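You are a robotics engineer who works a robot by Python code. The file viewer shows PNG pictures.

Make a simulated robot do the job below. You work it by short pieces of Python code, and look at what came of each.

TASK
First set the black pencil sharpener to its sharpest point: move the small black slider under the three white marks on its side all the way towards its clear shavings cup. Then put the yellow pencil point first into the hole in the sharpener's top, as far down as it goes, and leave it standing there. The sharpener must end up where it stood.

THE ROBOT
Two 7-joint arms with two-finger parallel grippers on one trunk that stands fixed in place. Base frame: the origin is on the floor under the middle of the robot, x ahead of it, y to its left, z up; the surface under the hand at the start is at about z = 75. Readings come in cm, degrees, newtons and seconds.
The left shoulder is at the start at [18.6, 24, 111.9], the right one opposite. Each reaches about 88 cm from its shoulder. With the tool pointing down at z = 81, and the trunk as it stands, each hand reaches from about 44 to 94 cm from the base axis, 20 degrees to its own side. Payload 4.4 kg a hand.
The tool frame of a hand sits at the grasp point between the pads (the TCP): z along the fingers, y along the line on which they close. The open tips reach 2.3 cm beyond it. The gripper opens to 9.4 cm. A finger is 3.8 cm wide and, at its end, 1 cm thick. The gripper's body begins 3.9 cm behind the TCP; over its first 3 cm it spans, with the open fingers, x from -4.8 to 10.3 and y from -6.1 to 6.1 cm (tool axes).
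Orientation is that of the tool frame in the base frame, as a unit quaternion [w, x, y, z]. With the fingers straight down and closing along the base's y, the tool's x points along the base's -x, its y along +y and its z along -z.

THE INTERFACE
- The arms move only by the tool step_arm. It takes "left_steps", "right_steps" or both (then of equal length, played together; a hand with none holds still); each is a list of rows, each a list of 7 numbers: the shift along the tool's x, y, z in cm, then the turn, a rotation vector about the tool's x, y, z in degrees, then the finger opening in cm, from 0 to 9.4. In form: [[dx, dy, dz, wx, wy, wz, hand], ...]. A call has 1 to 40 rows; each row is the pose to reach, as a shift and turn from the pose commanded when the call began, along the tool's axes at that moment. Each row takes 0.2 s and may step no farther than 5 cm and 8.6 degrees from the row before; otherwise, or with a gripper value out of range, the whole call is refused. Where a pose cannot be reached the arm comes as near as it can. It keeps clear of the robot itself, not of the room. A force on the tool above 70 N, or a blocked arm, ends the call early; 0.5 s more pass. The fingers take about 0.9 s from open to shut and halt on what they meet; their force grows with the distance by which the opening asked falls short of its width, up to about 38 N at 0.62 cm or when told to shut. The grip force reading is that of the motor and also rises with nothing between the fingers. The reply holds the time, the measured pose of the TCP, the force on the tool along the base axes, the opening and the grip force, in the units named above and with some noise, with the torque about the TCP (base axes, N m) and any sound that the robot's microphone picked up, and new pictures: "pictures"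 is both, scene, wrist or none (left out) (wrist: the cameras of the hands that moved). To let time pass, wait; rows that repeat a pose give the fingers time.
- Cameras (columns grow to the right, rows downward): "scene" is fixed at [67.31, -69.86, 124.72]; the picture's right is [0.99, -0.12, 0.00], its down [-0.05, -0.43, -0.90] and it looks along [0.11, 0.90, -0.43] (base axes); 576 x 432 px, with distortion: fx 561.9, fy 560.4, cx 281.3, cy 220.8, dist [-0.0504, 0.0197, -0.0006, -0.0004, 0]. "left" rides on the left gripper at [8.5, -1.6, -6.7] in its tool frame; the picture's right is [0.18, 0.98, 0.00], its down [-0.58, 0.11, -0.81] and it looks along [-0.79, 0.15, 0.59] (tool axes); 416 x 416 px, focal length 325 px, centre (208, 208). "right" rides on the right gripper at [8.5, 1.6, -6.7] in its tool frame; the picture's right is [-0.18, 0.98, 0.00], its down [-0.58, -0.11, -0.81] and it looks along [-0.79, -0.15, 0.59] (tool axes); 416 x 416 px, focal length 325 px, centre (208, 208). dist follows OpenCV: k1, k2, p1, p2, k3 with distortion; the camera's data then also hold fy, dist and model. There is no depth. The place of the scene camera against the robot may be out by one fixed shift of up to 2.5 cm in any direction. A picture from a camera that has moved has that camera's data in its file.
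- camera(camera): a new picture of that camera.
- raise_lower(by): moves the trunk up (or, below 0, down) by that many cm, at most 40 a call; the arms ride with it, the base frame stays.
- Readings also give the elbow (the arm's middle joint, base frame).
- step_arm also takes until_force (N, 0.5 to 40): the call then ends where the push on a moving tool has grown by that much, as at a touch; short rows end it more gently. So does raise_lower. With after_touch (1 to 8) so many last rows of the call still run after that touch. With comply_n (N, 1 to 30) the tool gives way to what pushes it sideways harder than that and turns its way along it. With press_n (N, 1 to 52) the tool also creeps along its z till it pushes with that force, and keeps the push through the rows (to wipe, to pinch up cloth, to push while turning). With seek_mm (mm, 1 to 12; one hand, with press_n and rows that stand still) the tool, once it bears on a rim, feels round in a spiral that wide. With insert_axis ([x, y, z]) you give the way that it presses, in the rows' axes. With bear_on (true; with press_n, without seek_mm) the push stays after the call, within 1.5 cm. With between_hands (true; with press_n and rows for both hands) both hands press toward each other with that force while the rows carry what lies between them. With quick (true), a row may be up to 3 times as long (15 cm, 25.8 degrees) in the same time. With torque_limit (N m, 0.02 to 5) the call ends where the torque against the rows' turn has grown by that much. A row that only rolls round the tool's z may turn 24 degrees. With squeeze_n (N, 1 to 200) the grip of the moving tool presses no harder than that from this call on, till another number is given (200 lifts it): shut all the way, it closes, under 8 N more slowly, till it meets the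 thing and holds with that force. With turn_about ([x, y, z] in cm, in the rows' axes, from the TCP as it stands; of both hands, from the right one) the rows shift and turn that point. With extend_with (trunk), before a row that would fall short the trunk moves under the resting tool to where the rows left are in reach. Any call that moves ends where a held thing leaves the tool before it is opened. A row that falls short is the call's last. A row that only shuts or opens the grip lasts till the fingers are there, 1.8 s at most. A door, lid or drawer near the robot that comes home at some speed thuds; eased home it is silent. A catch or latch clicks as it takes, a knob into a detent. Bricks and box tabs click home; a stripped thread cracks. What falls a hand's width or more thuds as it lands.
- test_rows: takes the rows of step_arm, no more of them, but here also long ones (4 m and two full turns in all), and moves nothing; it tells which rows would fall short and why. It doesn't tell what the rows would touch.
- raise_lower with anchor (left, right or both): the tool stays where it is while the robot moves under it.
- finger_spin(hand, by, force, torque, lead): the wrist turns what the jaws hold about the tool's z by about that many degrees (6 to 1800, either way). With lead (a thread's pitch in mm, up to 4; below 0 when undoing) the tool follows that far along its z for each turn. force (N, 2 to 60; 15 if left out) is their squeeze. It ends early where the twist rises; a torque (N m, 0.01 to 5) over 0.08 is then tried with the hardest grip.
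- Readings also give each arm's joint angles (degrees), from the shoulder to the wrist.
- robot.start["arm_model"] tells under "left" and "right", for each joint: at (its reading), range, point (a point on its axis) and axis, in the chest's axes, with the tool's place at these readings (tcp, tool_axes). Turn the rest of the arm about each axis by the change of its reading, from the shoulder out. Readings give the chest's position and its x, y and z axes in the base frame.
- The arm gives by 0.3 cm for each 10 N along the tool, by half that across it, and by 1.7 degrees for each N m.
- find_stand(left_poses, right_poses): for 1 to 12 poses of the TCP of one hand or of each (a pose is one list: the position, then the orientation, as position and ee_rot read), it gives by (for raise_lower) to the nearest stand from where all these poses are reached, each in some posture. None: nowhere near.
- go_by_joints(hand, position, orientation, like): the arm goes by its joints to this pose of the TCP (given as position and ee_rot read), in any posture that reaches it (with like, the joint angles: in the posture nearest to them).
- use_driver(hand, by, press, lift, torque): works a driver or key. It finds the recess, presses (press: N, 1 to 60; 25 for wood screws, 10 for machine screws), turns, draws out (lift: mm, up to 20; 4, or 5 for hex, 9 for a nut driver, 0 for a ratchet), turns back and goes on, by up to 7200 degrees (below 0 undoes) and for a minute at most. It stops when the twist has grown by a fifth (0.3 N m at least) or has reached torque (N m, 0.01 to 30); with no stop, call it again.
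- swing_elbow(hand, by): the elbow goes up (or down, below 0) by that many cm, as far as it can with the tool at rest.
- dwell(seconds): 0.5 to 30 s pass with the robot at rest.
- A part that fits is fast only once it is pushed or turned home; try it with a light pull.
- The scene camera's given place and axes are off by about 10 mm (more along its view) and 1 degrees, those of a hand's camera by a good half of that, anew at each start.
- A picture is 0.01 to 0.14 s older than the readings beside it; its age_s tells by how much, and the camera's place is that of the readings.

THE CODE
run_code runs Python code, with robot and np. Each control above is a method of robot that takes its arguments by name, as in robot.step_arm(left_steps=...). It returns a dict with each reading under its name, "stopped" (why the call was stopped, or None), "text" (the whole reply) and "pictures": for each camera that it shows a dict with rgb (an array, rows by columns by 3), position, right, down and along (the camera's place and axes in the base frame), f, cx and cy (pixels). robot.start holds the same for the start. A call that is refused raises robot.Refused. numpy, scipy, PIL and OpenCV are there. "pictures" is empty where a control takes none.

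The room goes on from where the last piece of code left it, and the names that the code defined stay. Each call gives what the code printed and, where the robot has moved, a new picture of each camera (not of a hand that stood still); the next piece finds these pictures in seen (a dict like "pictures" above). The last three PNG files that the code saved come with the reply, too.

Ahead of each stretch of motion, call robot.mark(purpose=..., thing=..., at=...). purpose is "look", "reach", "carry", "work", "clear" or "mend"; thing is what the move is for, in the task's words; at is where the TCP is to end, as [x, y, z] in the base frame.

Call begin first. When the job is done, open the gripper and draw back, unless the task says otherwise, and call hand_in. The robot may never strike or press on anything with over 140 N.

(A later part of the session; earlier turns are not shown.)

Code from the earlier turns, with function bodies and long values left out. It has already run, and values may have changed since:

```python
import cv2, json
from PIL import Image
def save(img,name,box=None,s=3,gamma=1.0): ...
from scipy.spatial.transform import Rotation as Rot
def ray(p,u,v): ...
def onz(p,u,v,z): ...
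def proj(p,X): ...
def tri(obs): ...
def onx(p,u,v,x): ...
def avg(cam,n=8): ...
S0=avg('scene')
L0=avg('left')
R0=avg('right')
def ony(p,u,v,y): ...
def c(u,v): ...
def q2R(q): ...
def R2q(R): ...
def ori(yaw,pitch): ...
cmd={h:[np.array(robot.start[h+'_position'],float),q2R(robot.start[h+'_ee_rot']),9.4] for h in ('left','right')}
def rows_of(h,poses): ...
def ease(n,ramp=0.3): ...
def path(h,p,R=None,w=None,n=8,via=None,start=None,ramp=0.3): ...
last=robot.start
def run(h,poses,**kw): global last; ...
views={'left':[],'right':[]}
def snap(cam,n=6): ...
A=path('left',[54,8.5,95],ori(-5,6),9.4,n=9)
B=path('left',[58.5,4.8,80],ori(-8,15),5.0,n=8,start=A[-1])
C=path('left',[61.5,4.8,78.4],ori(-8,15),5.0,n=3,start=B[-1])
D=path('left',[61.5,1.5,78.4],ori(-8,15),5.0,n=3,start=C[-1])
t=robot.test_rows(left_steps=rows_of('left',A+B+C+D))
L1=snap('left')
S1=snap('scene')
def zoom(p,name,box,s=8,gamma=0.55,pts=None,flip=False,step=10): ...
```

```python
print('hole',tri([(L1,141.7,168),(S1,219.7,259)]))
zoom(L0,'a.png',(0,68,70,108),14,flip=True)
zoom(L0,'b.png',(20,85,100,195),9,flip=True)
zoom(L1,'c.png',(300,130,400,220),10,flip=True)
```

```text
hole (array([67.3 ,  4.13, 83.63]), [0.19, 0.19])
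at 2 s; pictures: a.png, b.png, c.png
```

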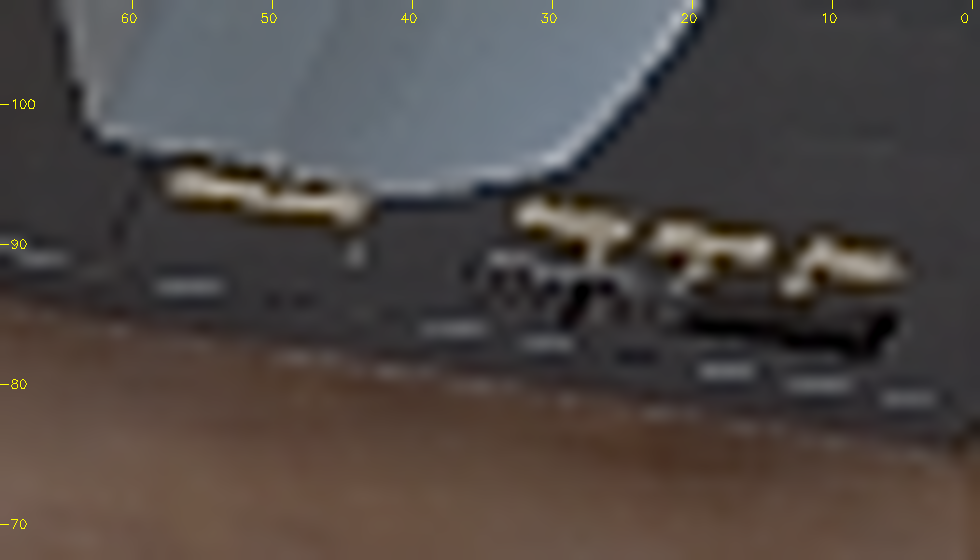

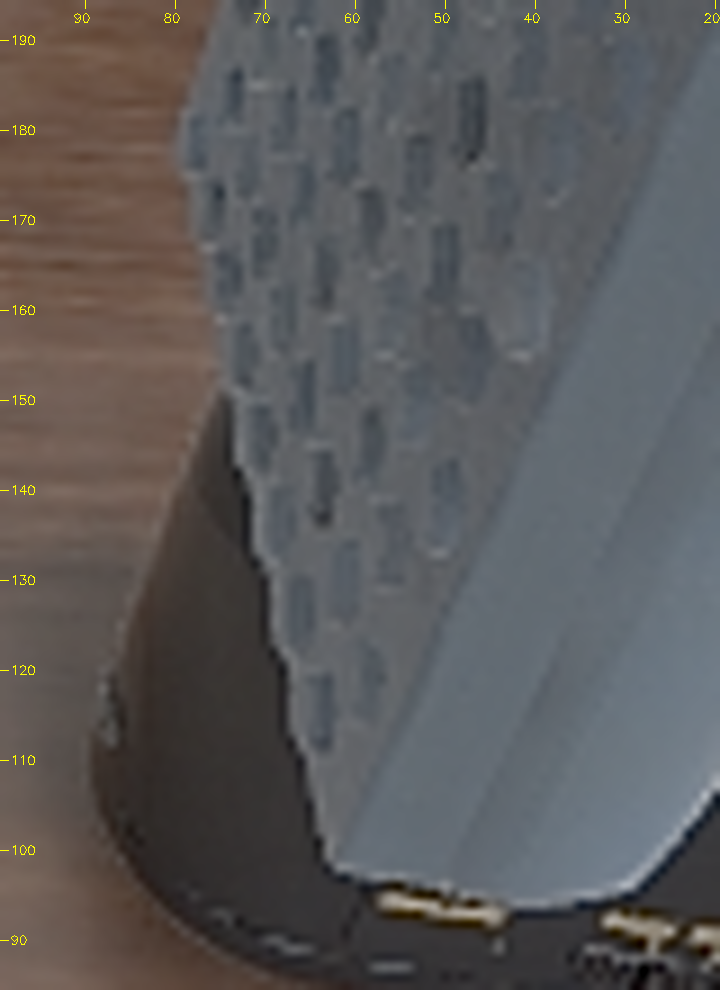

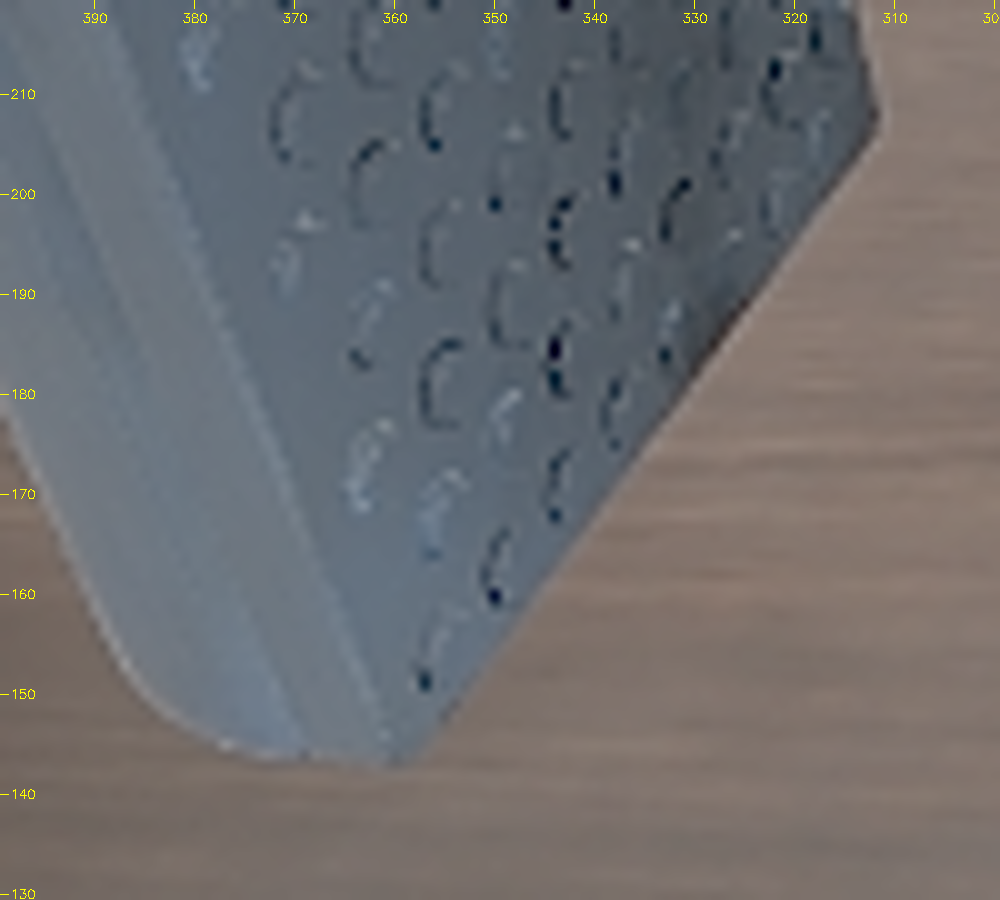

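```python
from scipy.optimize import least_squares
def camR(p):
    M=np.array([p['right'],p['down'],p['along']]).T
    U,_,V=np.linalg.svd(M); return U@V
# nominal mounts
mount={}
for h,p in (('left',L0),('right',R0)):
    Rt=q2R(robot.start[h+'_ee_rot']).as_matrix(); t=np.array(robot.start[h+'_position'])
    mount[h]=(Rt.T@camR(p),Rt.T@(p['position']-t)); print(h,mount[h])
def corr(p,d):
    q=dict(p);M=camR(p)
    q['position']=p['position']+M@d[:3]
    M=M@Rot.from_rotvec(d[3:6],degrees=True).as_matrix()
    q['right'],q['down'],q['along']=M.T; return q
def toolpose(h,p):
    Rt=camR(p)@mount[h][0].T; return p['position']-Rt@mount[h][1],Rt
def tp(h,p,x):
    t,Rt=toolpose(h,p); return t+Rt@np.array(x,float)
fixed=[('left',L0,tp('left',L0,x),uv,1.5) for x,uv in [((1.8,-4.7,2.25),(63,97.5)),((-1.8,-4.7,2.25),(79.5,179)),((1.8,4.7,2.25),(359,142.5)),((-1.8,4.7,2.25),(311.3,206.5))]]
fixed+=[('right',R0,tp('right',R0,x),uv,2) for x,uv in [((1.8,-4.7,2.25),(70,124)),((-1.8,-4.7,2.25),(112,187)),((1.8,4.7,2.25),(343,80.5)),((-1.8,4.7,2.25),(330.5,164))]]
fixed+=[('scene',S0,tp('right',R0,x),uv,1.5) for x,uv in [((-1.8,4.7,2.25),(80.5,245.5)),((-1.8,-4.7,2.25),(56.5,303.5))]]
obs={'hole':[('left',L1,(141.7,168)),('scene',S1,(219.7,259))],
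 'm1':[('left',L1,(161.9,93.2)),('left',L0,(26.8,89.3))],
 'm2':[('left',L1,(152.6,92.4)),('left',L0,(19.7,88))],
 'm3':[('left',L1,(143.4,91.6)),('left',L0,(12.5,86.9))],
 'led':[('left',L1,(183.6,91)),('left',L0,(44,89.2))],
 'ptip':[('scene',S0,(233.5,402.5)),('right',R0,(307,91.5))],
 'red':[('scene',S0,(151,349)),('right',R0,(175.5,186))],
 'green':[('scene',S0,(109,387)),('right',R0,(120,147.5))],
 'usb':[('scene',S0,(344.8,230.7)),('left',L0,(188,222.5)),('left',L1,(305.8,230))],
 'box':[('scene',S0,(212.3,225)),('left',L0,(257,123))]}
def solve(verbose=True):
    global D,X
    names=list(obs); cams=['left','right','scene']
    x0=np.concatenate([np.zeros(18)]+[tri([(p,*uv) for c,p,uv in obs[n]])[0] for n in names])
    def res(x):
        d={c:x[6*i:6*i+6] for i,c in enumerate(cams)};r=[]
        for c,p,Xw,uv,s in fixed: r+=list((proj(corr(p,d[c]),Xw)-uv)/s)
        for i,n in enumerate(names):
            for c,p,uv in obs[n]: r+=list((proj(corr(p,d[c]),x[18+3*i:21+3*i])-uv)/0.6)
        for c in cams:
            k=2 if c=='scene' else 1
            r+=list(d[c][:3]/(0.45*k))+list(d[c][3:]/(0.45*k))
        return np.array(r)
    s=least_squares(res,x0)
    D={c:s.x[6*i:6*i+6] for i,c in enumerate(cams)}
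    X={n:s.x[18+3*i:21+3*i] for i,n in enumerate(names)}
    sd=np.sqrt(np.diag(np.linalg.inv(s.jac.T@s.jac)))
    if verbose:
        print(D)
        for i,n in enumerate(names): print(n,X[n],'+-',sd[18+3*i:21+3*i])
        print(np.round(s.fun,1))
solve()
```

```text
left (array([[ 0.18, -0.58, -0.79],
       [ 0.98,  0.11,  0.15],
       [-0.  , -0.81,  0.59]]), array([ 8.29, -1.47, -6.92]))
right (array([[-0.19, -0.58, -0.79],
       [ 0.98, -0.11, -0.15],
       [-0.  , -0.81,  0.59]]), array([ 8.52,  1.32, -6.81]))
{'left': array([-0.19, -0.64,  0.66,  0.59,  0.18,  0.13]), 'right': array([ 0.36,  0.31, -0.06,  0.4 , -0.24, -0.46]), 'scene': array([-0.96,  0.2 ,  0.73,  0.08,  0.32, -0.34])}
hole [66.75  4.23 83.24] +- [0.19 0.12 0.16]
m1 [64.24  5.42 76.9 ] +- [0.36 0.1  0.39]
m2 [64.23  4.62 76.89] +- [0.38 0.1  0.41]
m3 [64.21  3.84 76.92] +- [0.39 0.09 0.42]
led [64.13  7.27 76.52] +- [0.33 0.12 0.37]
ptip [ 67.55 -17.6   75.65] +- [0.23 0.25 0.37]
red [ 60.51 -30.14  94.13] +- [0.12 0.09 0.13]
green [ 57.33 -33.18  92.98] +- [0.11 0.1  0.13]
usb [91.9  28.54 74.68] +- [0.38 0.37 0.3 ]
box [65.85 34.76 74.42] +- [0.3  0.28 0.4 ]
[ 0.2 -0.  -0.3  0.1 -0.4 -0.3  0.2 -0.2  0.   0.2 -0.1  0.6  0.3  0.7
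  0.1 -1.1 -0.4  0.6  0.  -0.6  0.2  0.6 -0.6  0.9 -0.   0.2  0.1 -0.2
  0.  -0.  -0.   0.  -0.   0.   0.  -0.  -0.1  0.2  0.1 -0.3  0.2 -0.3
 -0.2 -0.3 -0.   0.   0.   0.   0.1 -0.1 -0.1 -0.1 -0.   0.   0.2 -0.3
 -0.2  0.3  0.5 -0.6 -0.1 -0.5 -0.4 -1.4  1.5  1.3  0.4  0.3  0.8  0.7
 -0.1  0.9 -0.5 -1.  -1.1  0.2  0.8  0.1  0.4 -0.4]
at 2 s; pictures: none, as the robot has not moved
```

```python
RL=ori(-8,14);WL=4.0
cor=np.array([-1.8,WL/2,2.25])
def tcp_for(c,R=RL): return np.array(c)-R.apply(cor)
print(tcp_for([62,6.1,77.6]), 'rear corner dz',RL.apply([3.7,0,0]))
robot.mark(purpose='reach',thing='small black slider of the pencil sharpener',at=list(map(float,tcp_for([63.7,6.0,76.4]))))
r=run('left',path('left',tcp_for([62,6.1,77.6]),RL,WL,n=9,via=[[56.5,5.5,83]]))
L2=snap('left');S2=snap('scene')
zoom(L2,'a.png',(0,0,416,416),2,flip=True,step=50)
zoom(L2,'b.png',(120,130,290,250),6,flip=True,pts=[proj(corr(L2,D['left']),X[n]) for n in ('m1','m2','m3')])
zoom(S2,'c.png',(140,220,250,330),8)
```

```text
[59.45  4.44 79.35] rear corner dz [-3.56  0.5  -0.9 ]
t 4.8 stop None {'position': [59.68, 4.5, 79.56], 'ee_rot': [0.123, 0.068, 0.99, -0.01], 'contact_force': [-0.2, 0.3, -0.2], 'moment': [-0.01, -0.01, -0.02], 'width': 3.89, 'finger_force': 0.1, 'joint angles': [81.8, 45.1, -70.9, 113.6, 52.0, -84.3, 78.4], 'elbow': [50.0, 39.28, 97.91], "joints allow a turn about the tool's z of": [290.0, -160.0]}
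at 5 s; pictures: scene, left, a.png, b.png, c.png
```

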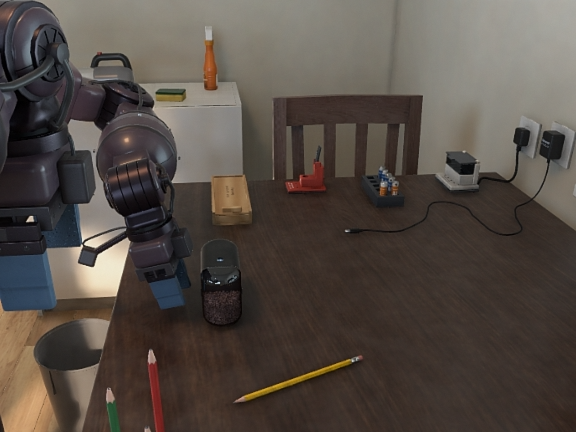

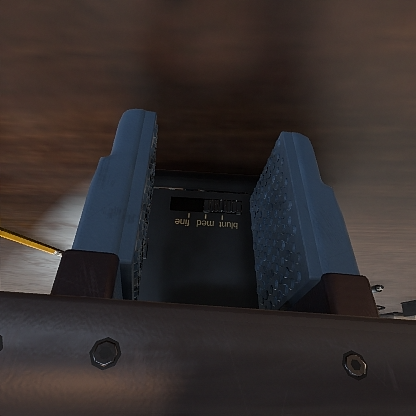

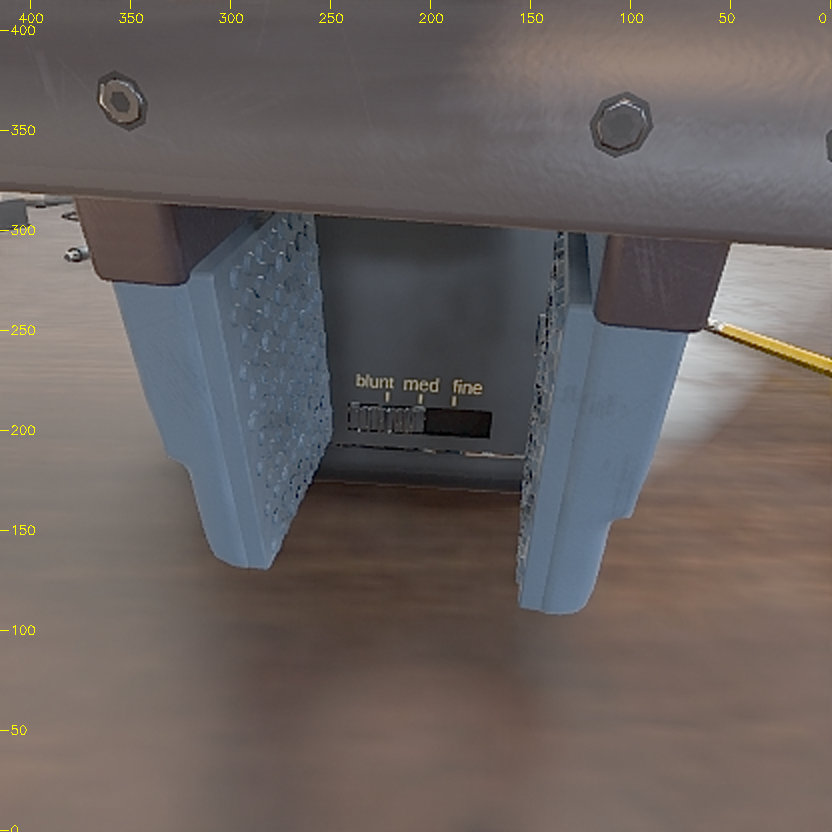

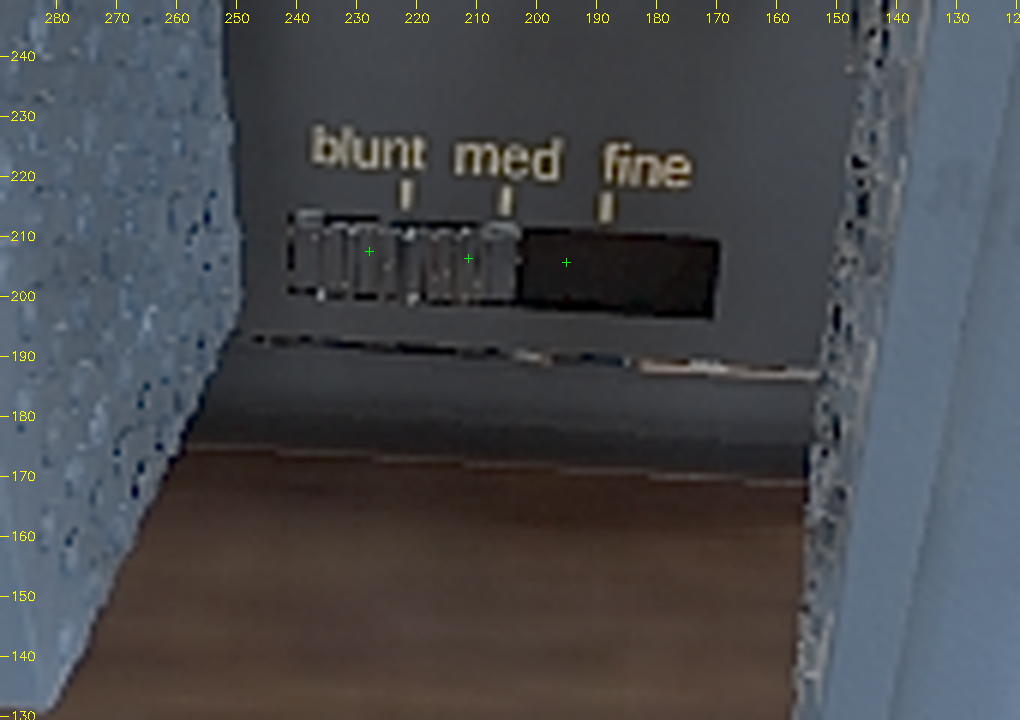

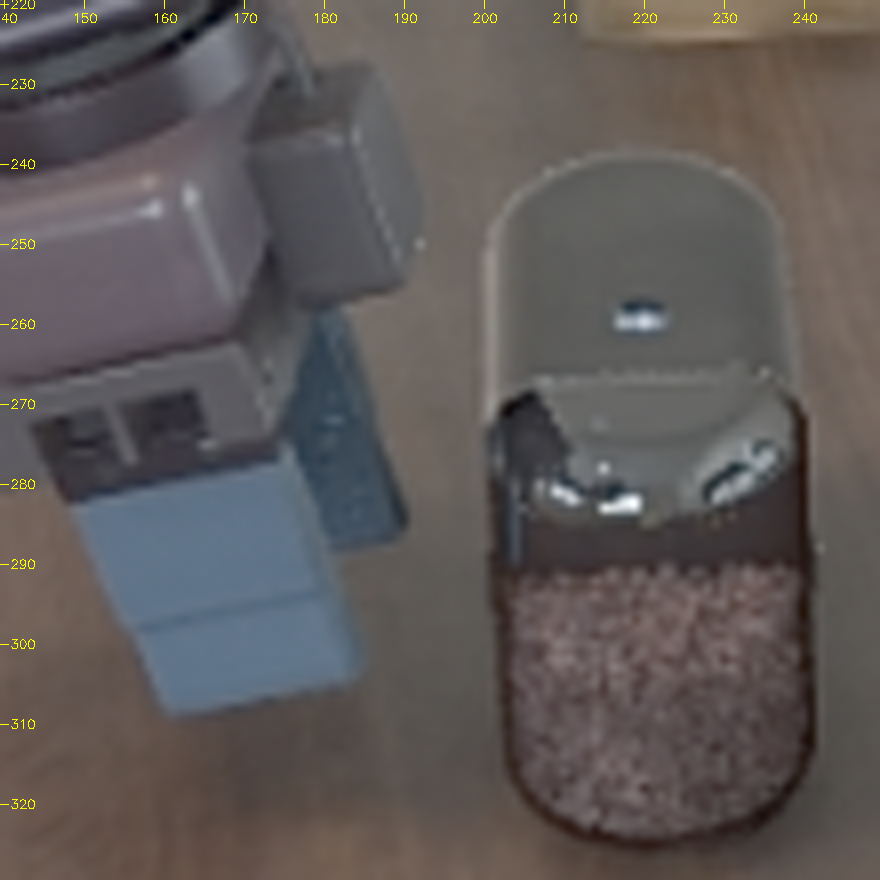

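```python
obs['m1'].append(('left',L2,(221.6,217)));obs['m2'].append(('left',L2,(205,215.9)));obs['m3'].append(('left',L2,(188.4,214.9)))
obs['usb'].append(('left',L2,(380.5,287)))
print(toolpose('left',L2))
w=3.89/2
fixed+=[('left',L2,tp('left',L2,x),uv,1.5) for x,uv in [((1.8,w,2.25),(281.5,131)),((-1.8,w,2.25),(249.3,196)),((1.8,-w,2.25),(156,112))]]
fixed+=[('scene',S2,tp('left',L2,x),uv,0.8) for x,uv in [((-1.8,w,2.25),(190,286.7))]]
solve()
Lc=corr(L2,D['left']);xw=X['m2'][0]
for nm,uv in [('slot L top',(241,214)),('slot L bot',(241,200.3)),('slot R top',(169.5,209.3)),('slot R bot',(170.5,196.3)),('knob R',(202.8,205)),('ridge top',(221,210.5)),('ridge bot',(220.7,199)),('seam',(210,190.5)),('bottom',(210,172))]:
    print(nm,onx(Lc,*uv,xw))
zoom(L2,'a.png',(165,188,255,230),13,gamma=0.45,flip=True)
zoom(L1,'b.png',(130,78,180,102),22,gamma=0.45,flip=True)
print(Lc['position'])
```

```text
(array([59.41,  4.44, 79.2 ]), array([[-0.96,  0.14,  0.24],
       [ 0.13,  0.99, -0.04],
       [-0.24, -0.01, -0.97]]))
{'left': array([ 0.06, -0.6 ,  0.65,  0.73, -0.93, -0.12]), 'right': array([ 0.4 ,  0.35, -0.05,  0.62, -0.41, -0.57]), 'scene': array([-0.87,  0.03,  0.56, -0.2 ,  0.33, -0.04])}
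hole [66.8   3.91 83.2 ] +- [0.11 0.06 0.09]
m1 [63.62  5.07 77.65] +- [0.13 0.03 0.06]
m2 [63.59  4.31 77.67] +- [0.13 0.03 0.07]
m3 [63.55  3.56 77.69] +- [0.14 0.03 0.07]
led [63.39  6.96 77.43] +- [0.2  0.06 0.21]
ptip [ 67.52 -17.67  75.45] +- [0.16 0.24 0.31]
red [ 60.5  -30.17  94.08] +- [0.12 0.09 0.12]
green [ 57.29 -33.21  92.95] +- [0.1  0.1  0.13]
usb [91.82 27.46 74.69] +- [0.18 0.14 0.16]
box [65.91 34.05 74.39] +- [0.17 0.12 0.23]
[ 0.1 -0.   0.4 -0.3 -0.3 -0.5  0.8 -0.1  0.1  0.2 -0.   0.6  0.3  0.7
  0.2 -0.9 -0.5  0.7  0.1 -0.4 -1.6 -0.8 -0.3  1.8  0.8 -0.3 -0.9  0.
  0.2  0.5 -0.5  0.7 -1.9  0.7  0.5 -0.6  0.8 -0.1 -1.6  0.4  0.7 -0.5
  0.6  0.  -1.5  0.2  1.1 -0.6  0.4  0.2 -0.2  0.6  0.3 -0.9  0.3 -0.5
 -0.4 -0.4 -0.1  0.1  0.1  0.1  0.2 -0.1 -0.1 -0.1  0.4  0.2 -0.2 -0.7
 -1.6  1.2  1.5 -0.4  0.5 -0.5 -0.1 -0.5  0.1 -1.3  1.4  1.6 -2.1 -0.3
  0.9  0.8 -0.1  1.4 -0.9 -1.3 -1.   0.   0.6 -0.2  0.4 -0. ]
slot L top [63.59  5.92 77.46]
slot L bot [63.59  5.91 76.78]
slot R top [63.59  2.67 77.46]
slot R bot [63.59  2.65 76.81]
knob R [63.59  4.16 77.14]
ridge top [63.59  5.01 77.36]
ridge bot [63.59  4.97 76.78]
seam [63.59  4.45 76.38]
bottom [63.59  4.4  75.4 ]
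[49.94  4.36 83.09]
at 5 s; pictures: a.png, b.png
```

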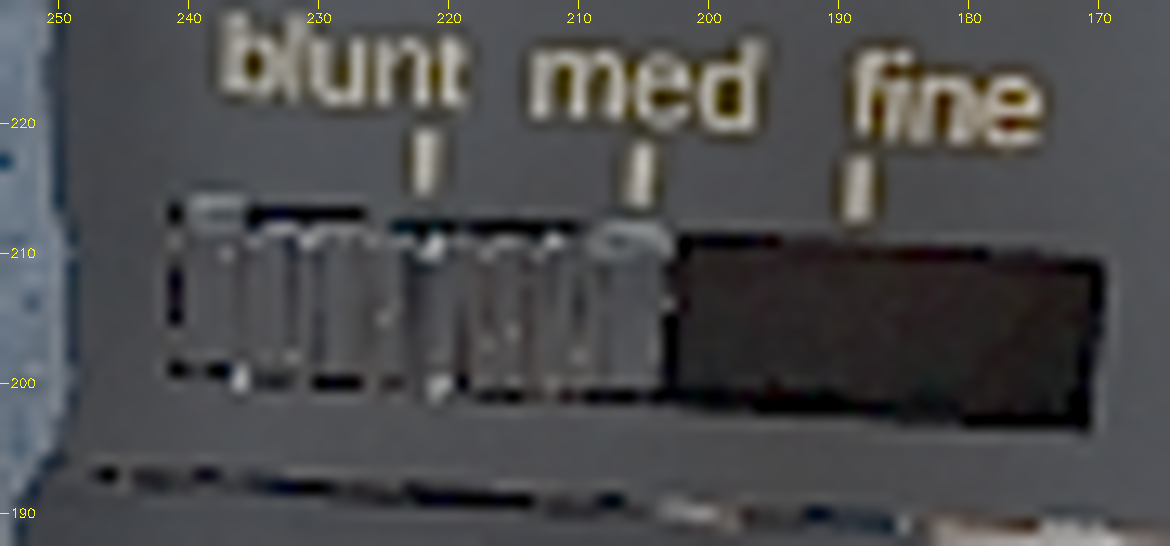

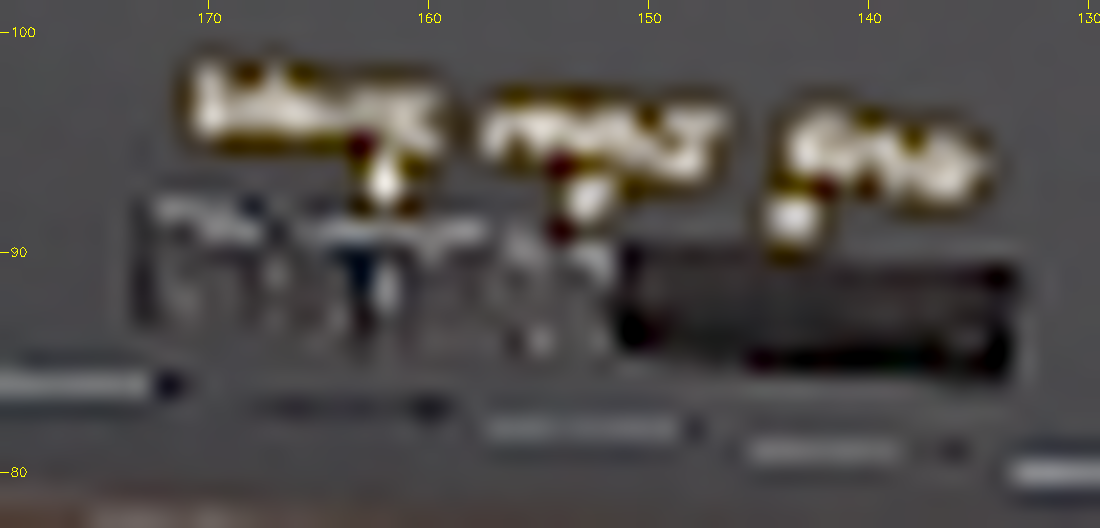

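```python
AM=robot.start['arm_model']
def fk(h,q,rd):
    m=AM[h];Rm=np.eye(3);t=np.zeros(3);pts=[];axs=[]
    for i in range(7):
        p=np.array(m['point'][i]);a=np.array(m['axis'][i]);a=a/np.linalg.norm(a)
        pts.append(Rm@p+t);axs.append(Rm@a)
        Ri=Rot.from_rotvec(a*np.radians(q[i]-m['at'][i])).as_matrix()
        t=t+Rm@(p-Ri@p);Rm=Rm@Ri
    C=np.array(rd['chest axes']).T;c=np.array(rd['chest position'])
    return C@(Rm@np.array(m['tcp'])+t)+c,Rot.from_matrix(C@Rm@np.array(m['tool_axes']).T),np.array([C@p+c for p in pts]),np.array([C@a for a in axs])
def track(h,q,poses,rd,W=np.ones(7)):
    q=np.array(q,float);out=[]
    for p,R,w in poses:
        for it in range(40):
            t,Rc,pts,axs=fk(h,q,rd)
            e=np.r_[(p-t)/30,(R*Rc.inv()).as_rotvec()]
            if np.linalg.norm(e)<1e-4: break
            J=np.array([np.r_[np.cross(a,t-o)/30,a] for o,a in zip(pts,axs)]).T
            dq=np.degrees(W*(np.linalg.pinv(J*W)@e)); q+=dq*min(1,2/np.abs(dq).max())
        out.append((q.copy(),pts))
    return out
print(last['chest position'],last['chest axes'])
print(fk('left',last['left_joint angles'],last)[0::2])
o=track('left',robot.start['left_joint angles'],A,robot.start);print(o[-1][0],o[-1][1][3])
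o=track('left',[90.8, 54.9, -58.3, 129.2, 78.7, -98.6, 86.3],path('left',cmd['left'][0],RL,4,n=9,start=A[-1]),robot.start);print(o[-1][0],o[-1][1][3])
print(last['right_joint angles'],last['right_elbow'],last['right_position'])
RH=ori(78,0);WH=6.0
hold=np.array([67.1,6.4,83.2])-RH.apply([0,WH/2+0.5,2.3]);print(hold)
PH=path('right',hold+[0,0,1.2],RH,WH,n=15,via=[hold+[0,-6,14]])
for q,pts in track('right',last['right_joint angles'],PH,last)[::2]: print(q,pts[3],pts[4],pts[5])
t=robot.test_rows(right_steps=rows_of('right',PH));print({k:v for k,v in t.items() if k!='pictures'})
zoom(S2,'a.png',(0,40,260,340),4,step=20)
```

```text
[14.11, 0.13, 112.24] [[0.9039, 0.0, -0.4278], [0.0, 1.0, 0.0], [0.4278, 0.0, 0.9039]]
(array([59.55,  4.73, 79.47]), array([[ 15.92,  17.21, 111.38],
       [ 18.64,  24.05, 112.07],
       [ 27.61,  29.5 , 108.06],
       [ 49.91,  39.43,  98.02],
       [ 53.71,  28.71,  96.23],
       [ 55.65,   5.31,  95.18],
       [ 56.97,   5.11,  89.85]]))
[  84.56   50.65  -50.88  128.72   75.6  -105.32   84.94] [ 50.11  42.11 102.15]
[ 82.05  44.67 -71.2  113.43  51.96 -84.49  78.61] [50.06 39.13 97.95]
[69.7, 80.7, -26.9, 133.5, 97.1, -103.5, 69.2] [37.23, -56.37, 109.99] [52.04, -26.17, 102.01]
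[70.52  5.67 85.5 ]
[  70.78   79.25  -27.82  132.89   96.5  -104.19   68.99] [ 37.94 -55.9  109.33] [ 44.57 -47.01 112.39] [ 52.43 -25.63 118.16]
[  77.4    69.74  -33.72  128.     92.45 -107.82   65.9 ] [ 42.9  -52.01 106.94] [ 48.95 -42.88 110.45] [ 55.38 -21.45 117.64]
[  85.31   56.07  -42.05  116.97   85.42 -109.61   54.56] [ 49.04 -44.67 104.82] [ 54.79 -35.33 108.29] [ 60.49 -13.94 116.18]
[  90.61   45.16  -48.72  104.39   79.42 -107.5    38.26] [ 52.63 -37.73 103.99] [ 58.65 -28.33 106.76] [ 64.99  -6.84 113.83]
[  93.79   36.88  -53.94   92.91   75.3  -103.44   21.04] [ 54.32 -32.15 103.49] [ 60.76 -22.79 105.28] [ 68.16  -1.16 110.75]
[ 95.17  30.43 -58.33  83.46  72.53 -98.61   4.13] [ 54.88 -27.85 102.68] [ 61.67 -18.6  103.4 ] [ 70.     3.1  106.92]
[ 95.1   27.09 -61.    78.68  71.11 -95.23  -6.65] [ 54.82 -25.75 101.83] [ 61.74 -16.57 101.82] [ 70.49   5.14 103.96]
[ 94.91  26.15 -61.88  77.39  70.68 -94.09 -10.13] [ 54.74 -25.19 101.48] [ 61.69 -16.03 101.22] [ 70.52   5.68 102.9 ]
{'stopped': None, 'text': 'every row is in reach', 'every row is in reach': ''}
at 5 s; pictures: scene, a.png
```

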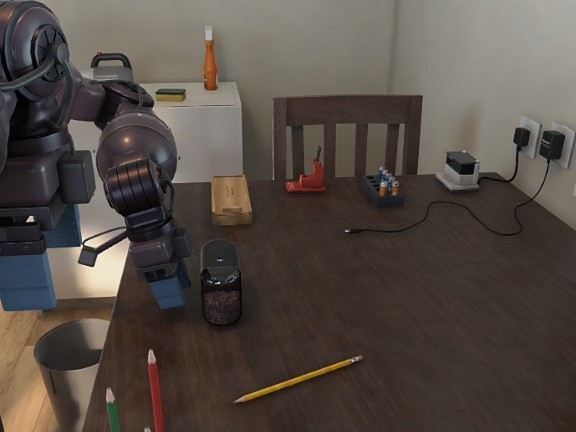

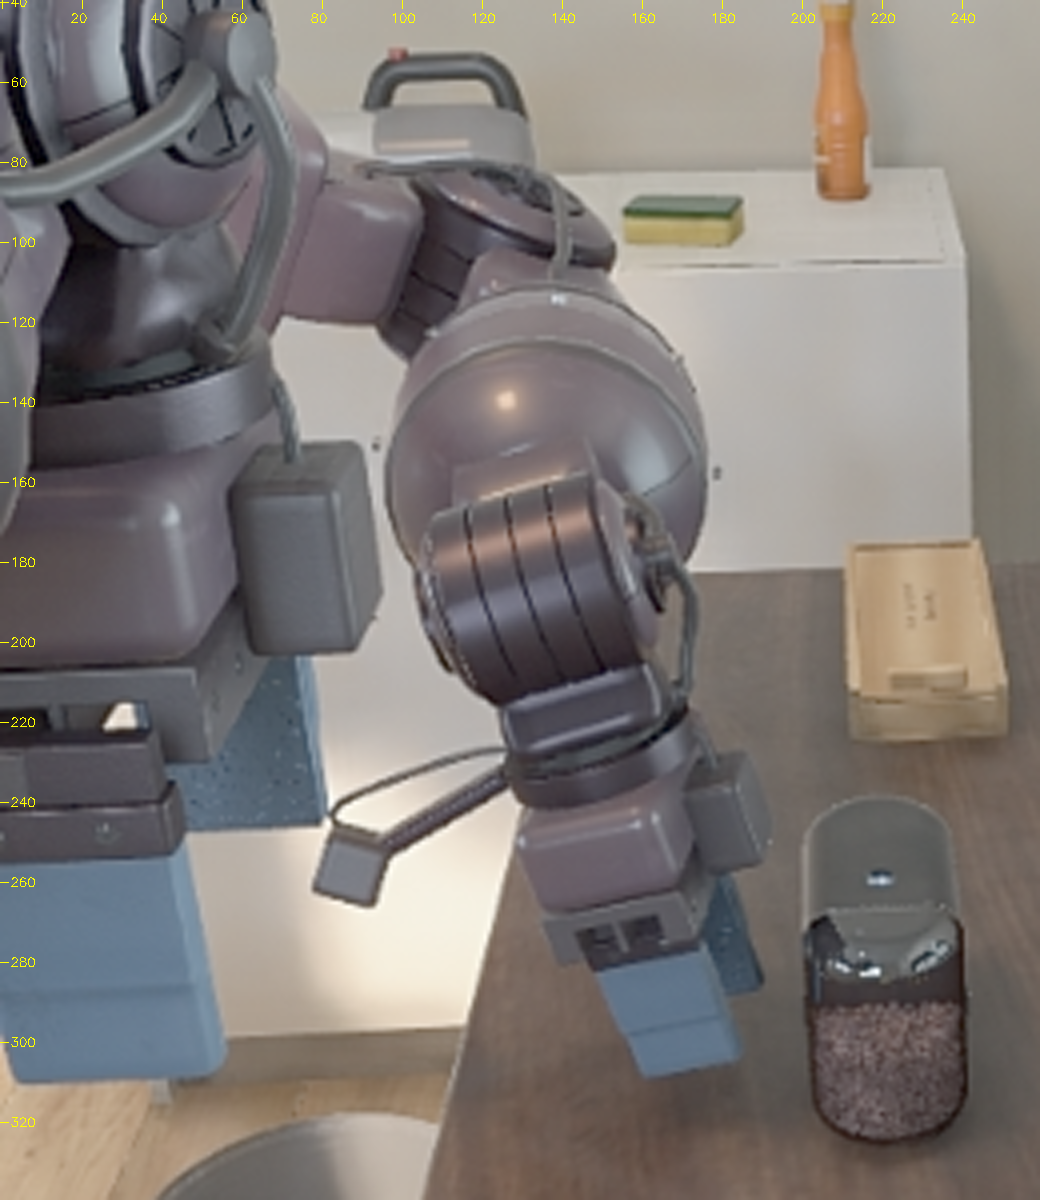

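```python
Rc0=corr(R0,D['right'])
tips=[X['red'],X['green'],onz(Rc0,101,172,93.5),np.array([63,-39.5,94.])];print(tips)
def segd(p,a,b):
    s=np.clip((p-a)@(b-a)/((b-a)@(b-a)),0,1);return np.linalg.norm(p-a-s*(b-a))
def clear(pts): return min(segd(t-[0,0,dz],pts[i],pts[i+1]) for t in tips for dz in (0,5,10) for i in (2,3,4))
def swing(h,q,rd,by):
    q=np.array(q,float);p,R,pts,axs=fk(h,q,rd);z0=pts[3][2]
    for i in range(300):
        t,Rc,pts,axs=fk(h,q,rd)
        if pts[3][2]>=z0+by: break
        J=np.array([np.r_[np.cross(a,t-o)/30,a] for o,a in zip(pts,axs)]).T
        n=np.linalg.svd(J)[2][-1]
        if fk(h,q+n,rd)[2][3][2]<pts[3][2]: n=-n
        q=track(h,q+n,[(p,R,0)],rd)[0][0]
    return q
G=np.array([79.0,-13.5,77.4])
PG=path('right',G,ori(20,0),3,n=14,start=PH[-1],via=[hold+[2,0,8],G+[0,0,12]])
for yaw in (30,45,60):
  PI=path('right',np.array([66.8,3.9,96.5])-ori(yaw,90).apply([0,0,2]),ori(yaw,90),0,n=18,start=PG[-1],via=[G+[0,0,18]])
  PD=path('right',PI[-1][0]-[0,0,6],n=4,start=PI[-1])
  for by in (0,8,14):
    q=swing('right',last['right_joint angles'],last,by);print('yaw',yaw,'by',by,q)
    for PP in (PH,PG,PI,PD):
        o=track('right',q,PP,last);q=o[-1][0]
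        print('  ',round(min(clear(x[1]) for x in o),1),q.round(0),o[-1][1][3])
```

```text
[array([ 60.5 , -30.17,  94.08]), array([ 57.29, -33.21,  92.95]), array([ 58.78, -35.15,  93.5 ]), array([ 63. , -39.5,  94. ])]
yaw 30 by 0 [  69.7   80.7  -26.9  133.5   97.1 -103.5   69.2]
   10.5 [ 95.  26. -62.  77.  71. -94. -10.] [ 54.74 -25.19 101.48]
   1.5 [ 83.  37. -56.  66.  66. -86.  22.] [ 51.57 -34.41  97.43]
   1.6 [ 58.  32. -45. 121. -20. -51.  58.] [ 41.04 -36.14  84.37]
   13.8 [ 52.  30. -46. 116. -29. -43.  62.] [ 37.58 -35.95  81.7 ]
yaw 30 by 8 [ 89.96  90.93 -53.31 134.44 100.7  -89.67  67.1 ]
   13.1 [101.  29. -72.  78.  79. -87.  -8.] [ 55.72 -25.61 105.44]
   4.6 [ 90.  41. -70.  66.  77. -79.  25.] [ 52.84 -35.   101.2 ]
   4.8 [ 67.  39. -55. 122. -23. -55.  72.] [ 44.86 -38.64  89.55]
   10.4 [ 61.  37. -56. 116. -32. -50.  77.] [ 42.08 -38.49  86.49]
yaw 30 by 14 [120.84  94.2  -89.64 135.02 102.31 -79.49  65.06]
   19.2 [113.  31. -90.  78.  94. -74.  -7.] [ 56.52 -24.67 112.23]
   9.8 [102.  42. -93.  66.  94. -66.  26.] [ 54.65 -33.95 107.5 ]
   7.6 [ 84.  47. -74. 122. -25. -63.  93.] [ 50.13 -39.78  99.26]
   6.9 [ 78.  44. -77. 117. -34. -61.  97.] [ 48.63 -39.43  95.72]
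yaw 45 by 0 [  69.7   80.7  -26.9  133.5   97.1 -103.5   69.2]
   10.5 [ 95.  26. -62.  77.  71. -94. -10.] [ 54.74 -25.19 101.48]
   1.5 [ 83.  37. -56.  66.  66. -86.  22.] [ 51.57 -34.41  97.43]
   1.6 [ 54.  32. -36. 119.   4. -33.  37.] [ 39.07 -37.47  83.42]
   13.2 [ 49.  30. -37. 114.  -0. -25.  36.] [ 35.79 -36.99  81.01]
yaw 45 by 8 [ 89.96  90.93 -53.31 134.44 100.7  -89.67  67.1 ]
   13.1 [101.  29. -72.  78.  79. -87.  -8.] [ 55.72 -25.61 105.44]
   4.6 [ 90.  41. -70.  66.  77. -79.  25.] [ 52.84 -35.   101.2 ]
   4.7 [ 59.  38. -43. 120.  -5. -33.  53.] [ 41.54 -39.92  86.86]
   10.8 [ 53.  35. -43. 114. -11. -26.  53.] [ 38.14 -39.08  83.54]
yaw 45 by 14 [120.84  94.2  -89.64 135.02 102.31 -79.49  65.06]
   19.2 [113.  31. -90.  78.  94. -74.  -7.] [ 56.52 -24.67 112.23]
   9.8 [102.  42. -93.  66.  94. -66.  26.] [ 54.65 -33.95 107.5 ]
   6.9 [ 70.  47. -57. 120. -18. -36.  77.] [ 45.49 -42.51  93.58]
   7.6 [ 62.  43. -56. 115. -28. -30.  79.] [ 42.55 -41.73  89.16]
yaw 60 by 0 [  69.7   80.7  -26.9  133.5   97.1 -103.5   69.2]
   10.5 [ 95.  26. -62.  77.  71. -94. -10.] [ 54.74 -25.19 101.48]
   1.5 [ 83.  37. -56.  66.  66. -86.  22.] [ 51.57 -34.41  97.43]
   1.6 [ 57.  39. -37. 115.  41. -20.  10.] [ 40.76 -40.45  86.49]
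   9.3 [ 55.  39. -42. 110.  41. -12.   7.] [ 39.25 -40.81  85.42]
yaw 60 by 8 [ 89.96  90.93 -53.31 134.44 100.7  -89.67  67.1 ]
   13.1 [101.  29. -72.  78.  79. -87.  -8.] [ 55.72 -25.61 105.44]
   4.6 [ 90.  41. -70.  66.  77. -79.  25.] [ 52.84 -35.   101.2 ]
   4.7 [ 61.  43. -43. 115.  29. -17.  26.] [ 42.33 -42.12  89.25]
   8.3 [ 57.  41. -45. 110.  27. -10.  23.] [ 40.39 -41.74  87.04]
yaw 60 by 14 [120.84  94.2  -89.64 135.02 102.31 -79.49  65.06]
   19.2 [113.  31. -90.  78.  94. -74.  -7.] [ 56.52 -24.67 112.23]
   9.8 [102.  42. -93.  66.  94. -66.  26.] [ 54.65 -33.95 107.5 ]
   5.7 [ 66.  47. -49. 115.  11. -15.  48.] [ 43.9  -43.43  92.29]
   6.8 [ 60.  44. -49. 110.   7.  -9.  46.] [ 41.52 -42.51  88.72]
at 5 s; pictures: none, as the robot has not moved
```

```python
robot.mark(purpose='reach',thing='black pencil sharpener (to hold it in place)',at=list(map(float,hold)))
r=run('right',path('right',hold+[0,0,3.5],RH,WH,n=15,via=[hold+[0,-6,15]]))
print(r['left_position'],r['chest position'])
R1=snap('right');S3=snap('scene')
zoom(R1,'a.png',(0,0,416,416),2,flip=True,step=50,pts=[proj(corr(R1,D['right']),X['hole'])])
zoom(S3,'b.png',(130,170,300,330),6,step=20)
```

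```text
t 8.3 stop None {'position': [70.4, 5.65, 89.02], 'ee_rot': [-0.001, -0.629, 0.777, -0.001], 'contact_force': [-0.7, 0.4, 0.1], 'moment': [-0.03, -0.01, 0.01], 'width': 6.0, 'finger_force': 0.0, 'joint angles': [101.0, 29.0, -68.5, 78.7, 78.4, -90.6, -8.0], 'elbow': [56.01, -25.83, 105.71], "joints allow a turn about the tool's z of": [40.0, -160.0]}
[59.69, 4.51, 79.56] [14.13, 0.12, 112.22]
at 8 s; pictures: scene, right, a.png, b.png
```

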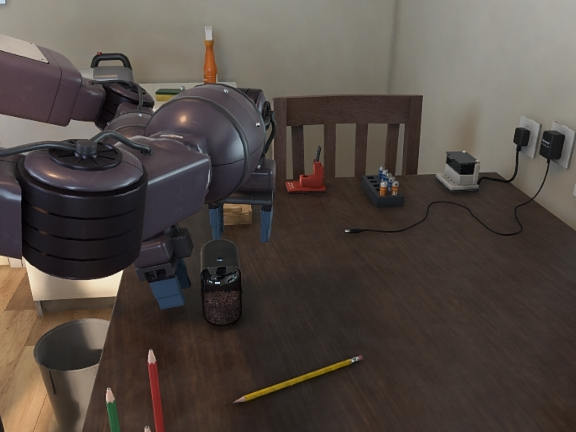

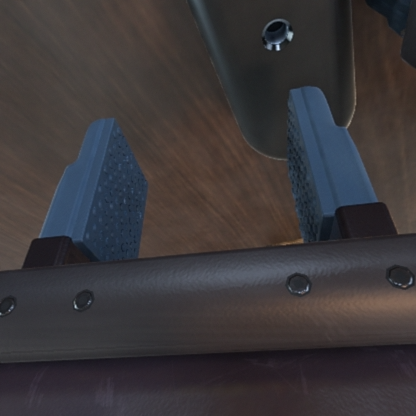

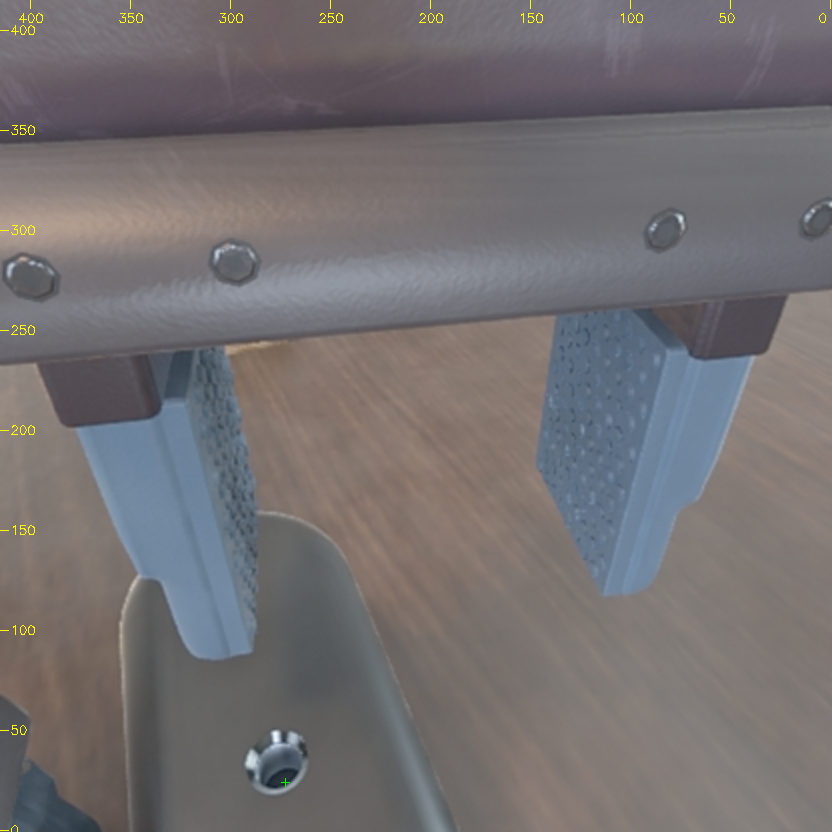

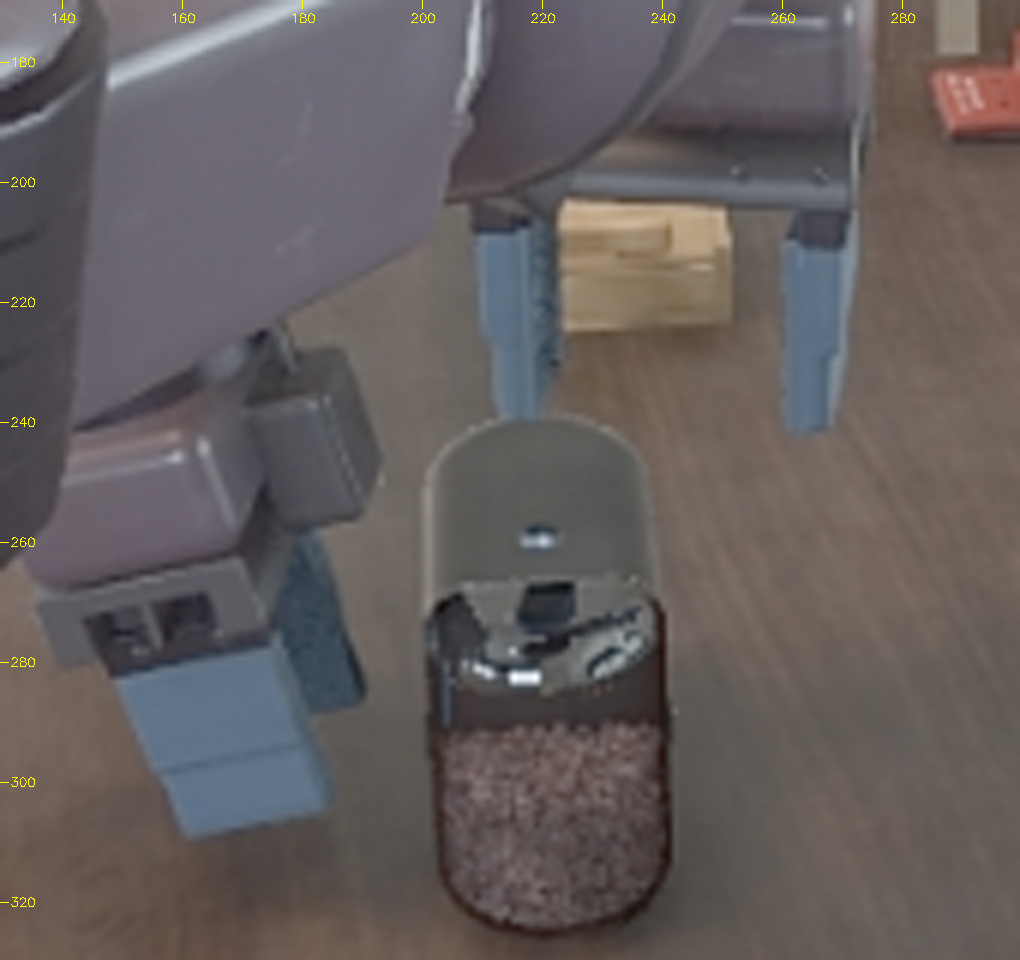

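```python
L3=snap('left')
for h,p in (('left',L2),('left',L3),('right',R1)):
    Rt=q2R(last[h+'_ee_rot']).as_matrix(); t=np.array(last[h+'_position'])
    print(h,Rt.T@(p['position']-t),Rot.from_matrix((Rt.T@camR(p))@mount[h][0].T).as_rotvec(degrees=True))
Rt=q2R([0.052, 0.045, 0.998, 0.0]).as_matrix();print(Rt.T@(L1['position']-[54.0, 8.76, 95.09]))
print(fk('right',last['right_joint angles'],last)[0])
zoom(R1,'a.png',(250,10,305,60),18,flip=True)
print(last['text'])
```

```text
left [ 8.64 -1.58 -6.64] [ 0.12  0.02 -0.09]
left [ 8.63 -1.57 -6.64] [ 0.1   0.03 -0.1 ]
right [ 8.63  1.58 -6.71] [ 0.06 -0.09 -0.17]
[ 8.55 -1.53 -6.63]
[70.41  5.72 89.  ]
t: 8.3
left_position: [59.69, 4.51, 79.56]
left_ee_rot: [0.123, 0.068, 0.99, -0.01]
left_contact_force: [0.5, 0.8, 0.8]
left_moment: [-0.02, -0.01, 0.0]
left_width: 3.89
left_finger_force: 0.1
left_joint angles: [81.9, 45.1, -70.8, 113.6, 52.0, -84.3, 78.4]
left_elbow: [49.95, 39.31, 98.03]
right_position: [70.4, 5.65, 89.02]
right_ee_rot: [-0.001, -0.629, 0.777, -0.001]
right_contact_force: [-0.7, 0.4, 0.1]
right_moment: [-0.03, -0.01, 0.01]
right_width: 6.0
right_finger_force: 0.0
right_joint angles: [101.0, 29.0, -68.5, 78.7, 78.4, -90.6, -8.0]
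right_elbow: [56.01, -25.83, 105.71]
right joints allow a turn about the tool's z of: [40.0, -160.0]
trunk travel left (down, up): [-13.0, 25.8]
chest position: [14.13, 0.12, 112.22]
chest axes: [[0.9036, 0.0001, -0.4284], [0.0, 1.0, 0.0001], [0.4284, -0.0001, 0.9036]]
at 8 s; pictures: a.png
```

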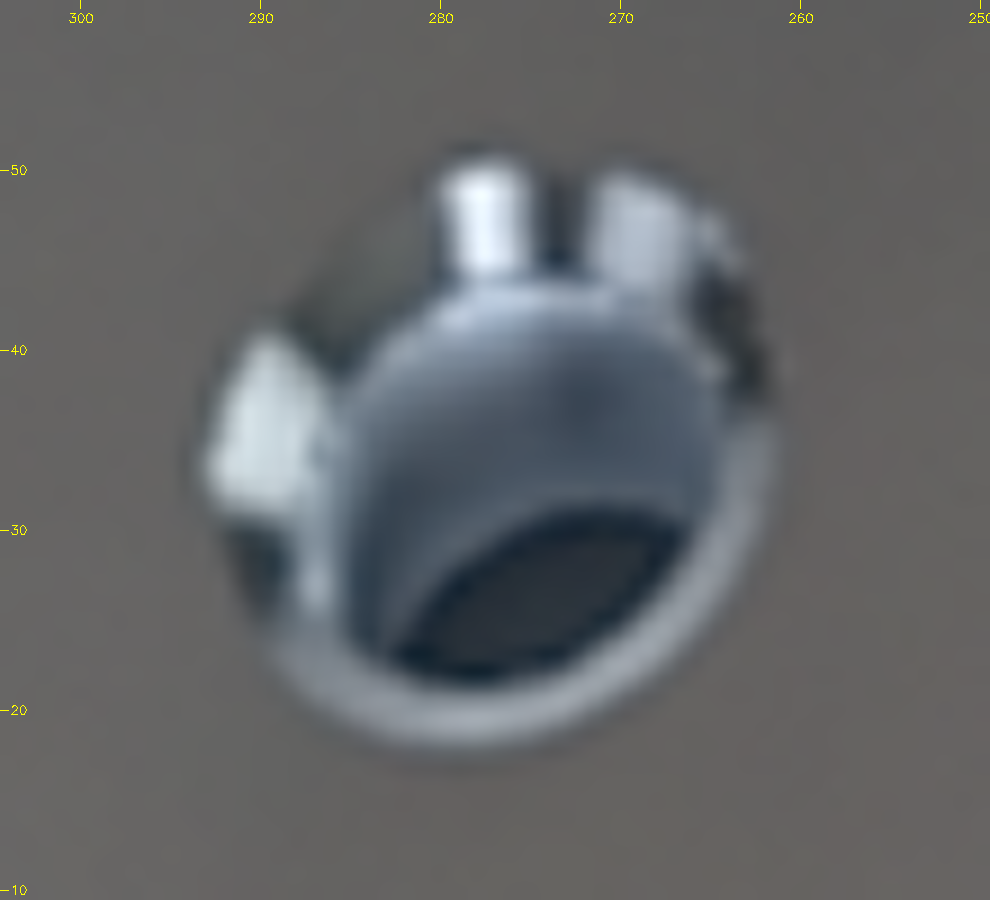

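```python
obs['hole'].append(('right',R1,(277,34.3)))
hold2=hold+[0.5,0.4,0]
robot.mark(purpose='work',thing='black pencil sharpener (hold it down)',at=list(map(float,hold2)))
r=run('right',path('right',hold2+[0,0,-0.5],n=10,via=[hold2+[0,0,2]],ramp=0.4),until_force=3)
print(r['text'][:300])
topz=r['right_position'][2]-2.3
r=run('right',[tuple(cmd['right'])]*4,press_n=20,bear_on=True)
print(r['text'][:400])
R2=snap('right');S4=snap('scene');L4=snap('left')
zoom(S4,'b.png',(130,190,300,330),6,step=20)
zoom(L4,'a.png',(120,130,290,250),6,flip=True)
```

```text
t 10.8 stop stopped in row 9 (right hand): the force on the tool changed by as much as was asked; the commanded pose now lies on the row's line, as far along as the tool got {'position': [70.94, 5.93, 86.13], 'ee_rot': [-0.002, -0.629, 0.777, 0.0], 'contact_force': [-0.5, 0.1, 1.2], 'moment': [0.02, 0.03, 0.01], 'width': 6.0, 'finger_force': 0.2, 'joint angles': [99.2, 27.2, -69.4, 75.6, 76.5, -88.4, -9.6], 'elbow': [55.37, -24.99, 103.93], "joints allow a turn about the tool's z of": [40.0, -160.0]}
t: 10.8
left_position: [59.68, 4.51, 79.57]
left_ee_rot: [0.123, 0.068, 0.99, -0.01]
left_contact_force: [0.4, -0.3, -0.2]
left_moment: [0.01, 0.0, 0.0]
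left_width: 3.89
left_finger_force: 0.1
left_joint angles: [81.9, 45.1, -70.8, 113.6, 52.0, -84.3, 78.4]
left_elbow: [49.95, 39.31, 98.03]
right_po
t 11.7 stop None {'position': [70.95, 5.96, 85.95], 'ee_rot': [-0.004, -0.63, 0.777, 0.006], 'contact_force': [0.7, -2.1, 22.7], 'mean force': [0.11, -1.25, 14.73], 'still pressing with': 20, 'moment': [-0.04, 0.7, 0.06], 'width': 5.98, 'finger_force': 0.0, 'joint angles': [98.9, 26.8, -69.2, 74.6, 77.0, -88.6, -10.4], 'elbow': [55.4, -24.97, 103.61], "joints allow a turn about the tool's z of": [40.0, -160.0]}
t: 11.7
left_position: [59.42, 4.49, 79.46]
left_ee_rot: [0.122, 0.068, 0.99, -0.01]
left_contact_force: [0.0, -0.5, 0.8]
left_mean force: [0.09, 0.08, 0.19]
left_moment: [0.03, 0.02, 0.02]
left_width: 3.89
left_finger_force: 0.1
left_joint angles: [81.7, 45.0, -71.0, 113.4, 52.0, -84.1, 78.3]
left_elbow: [49.91, 39.35, 97.97]
right_position: [70.95, 5.96, 85.95]
right_ee_rot: [-0.004, -0.63, 0.77
at 12 s; pictures: scene, right, b.png, a.png
```

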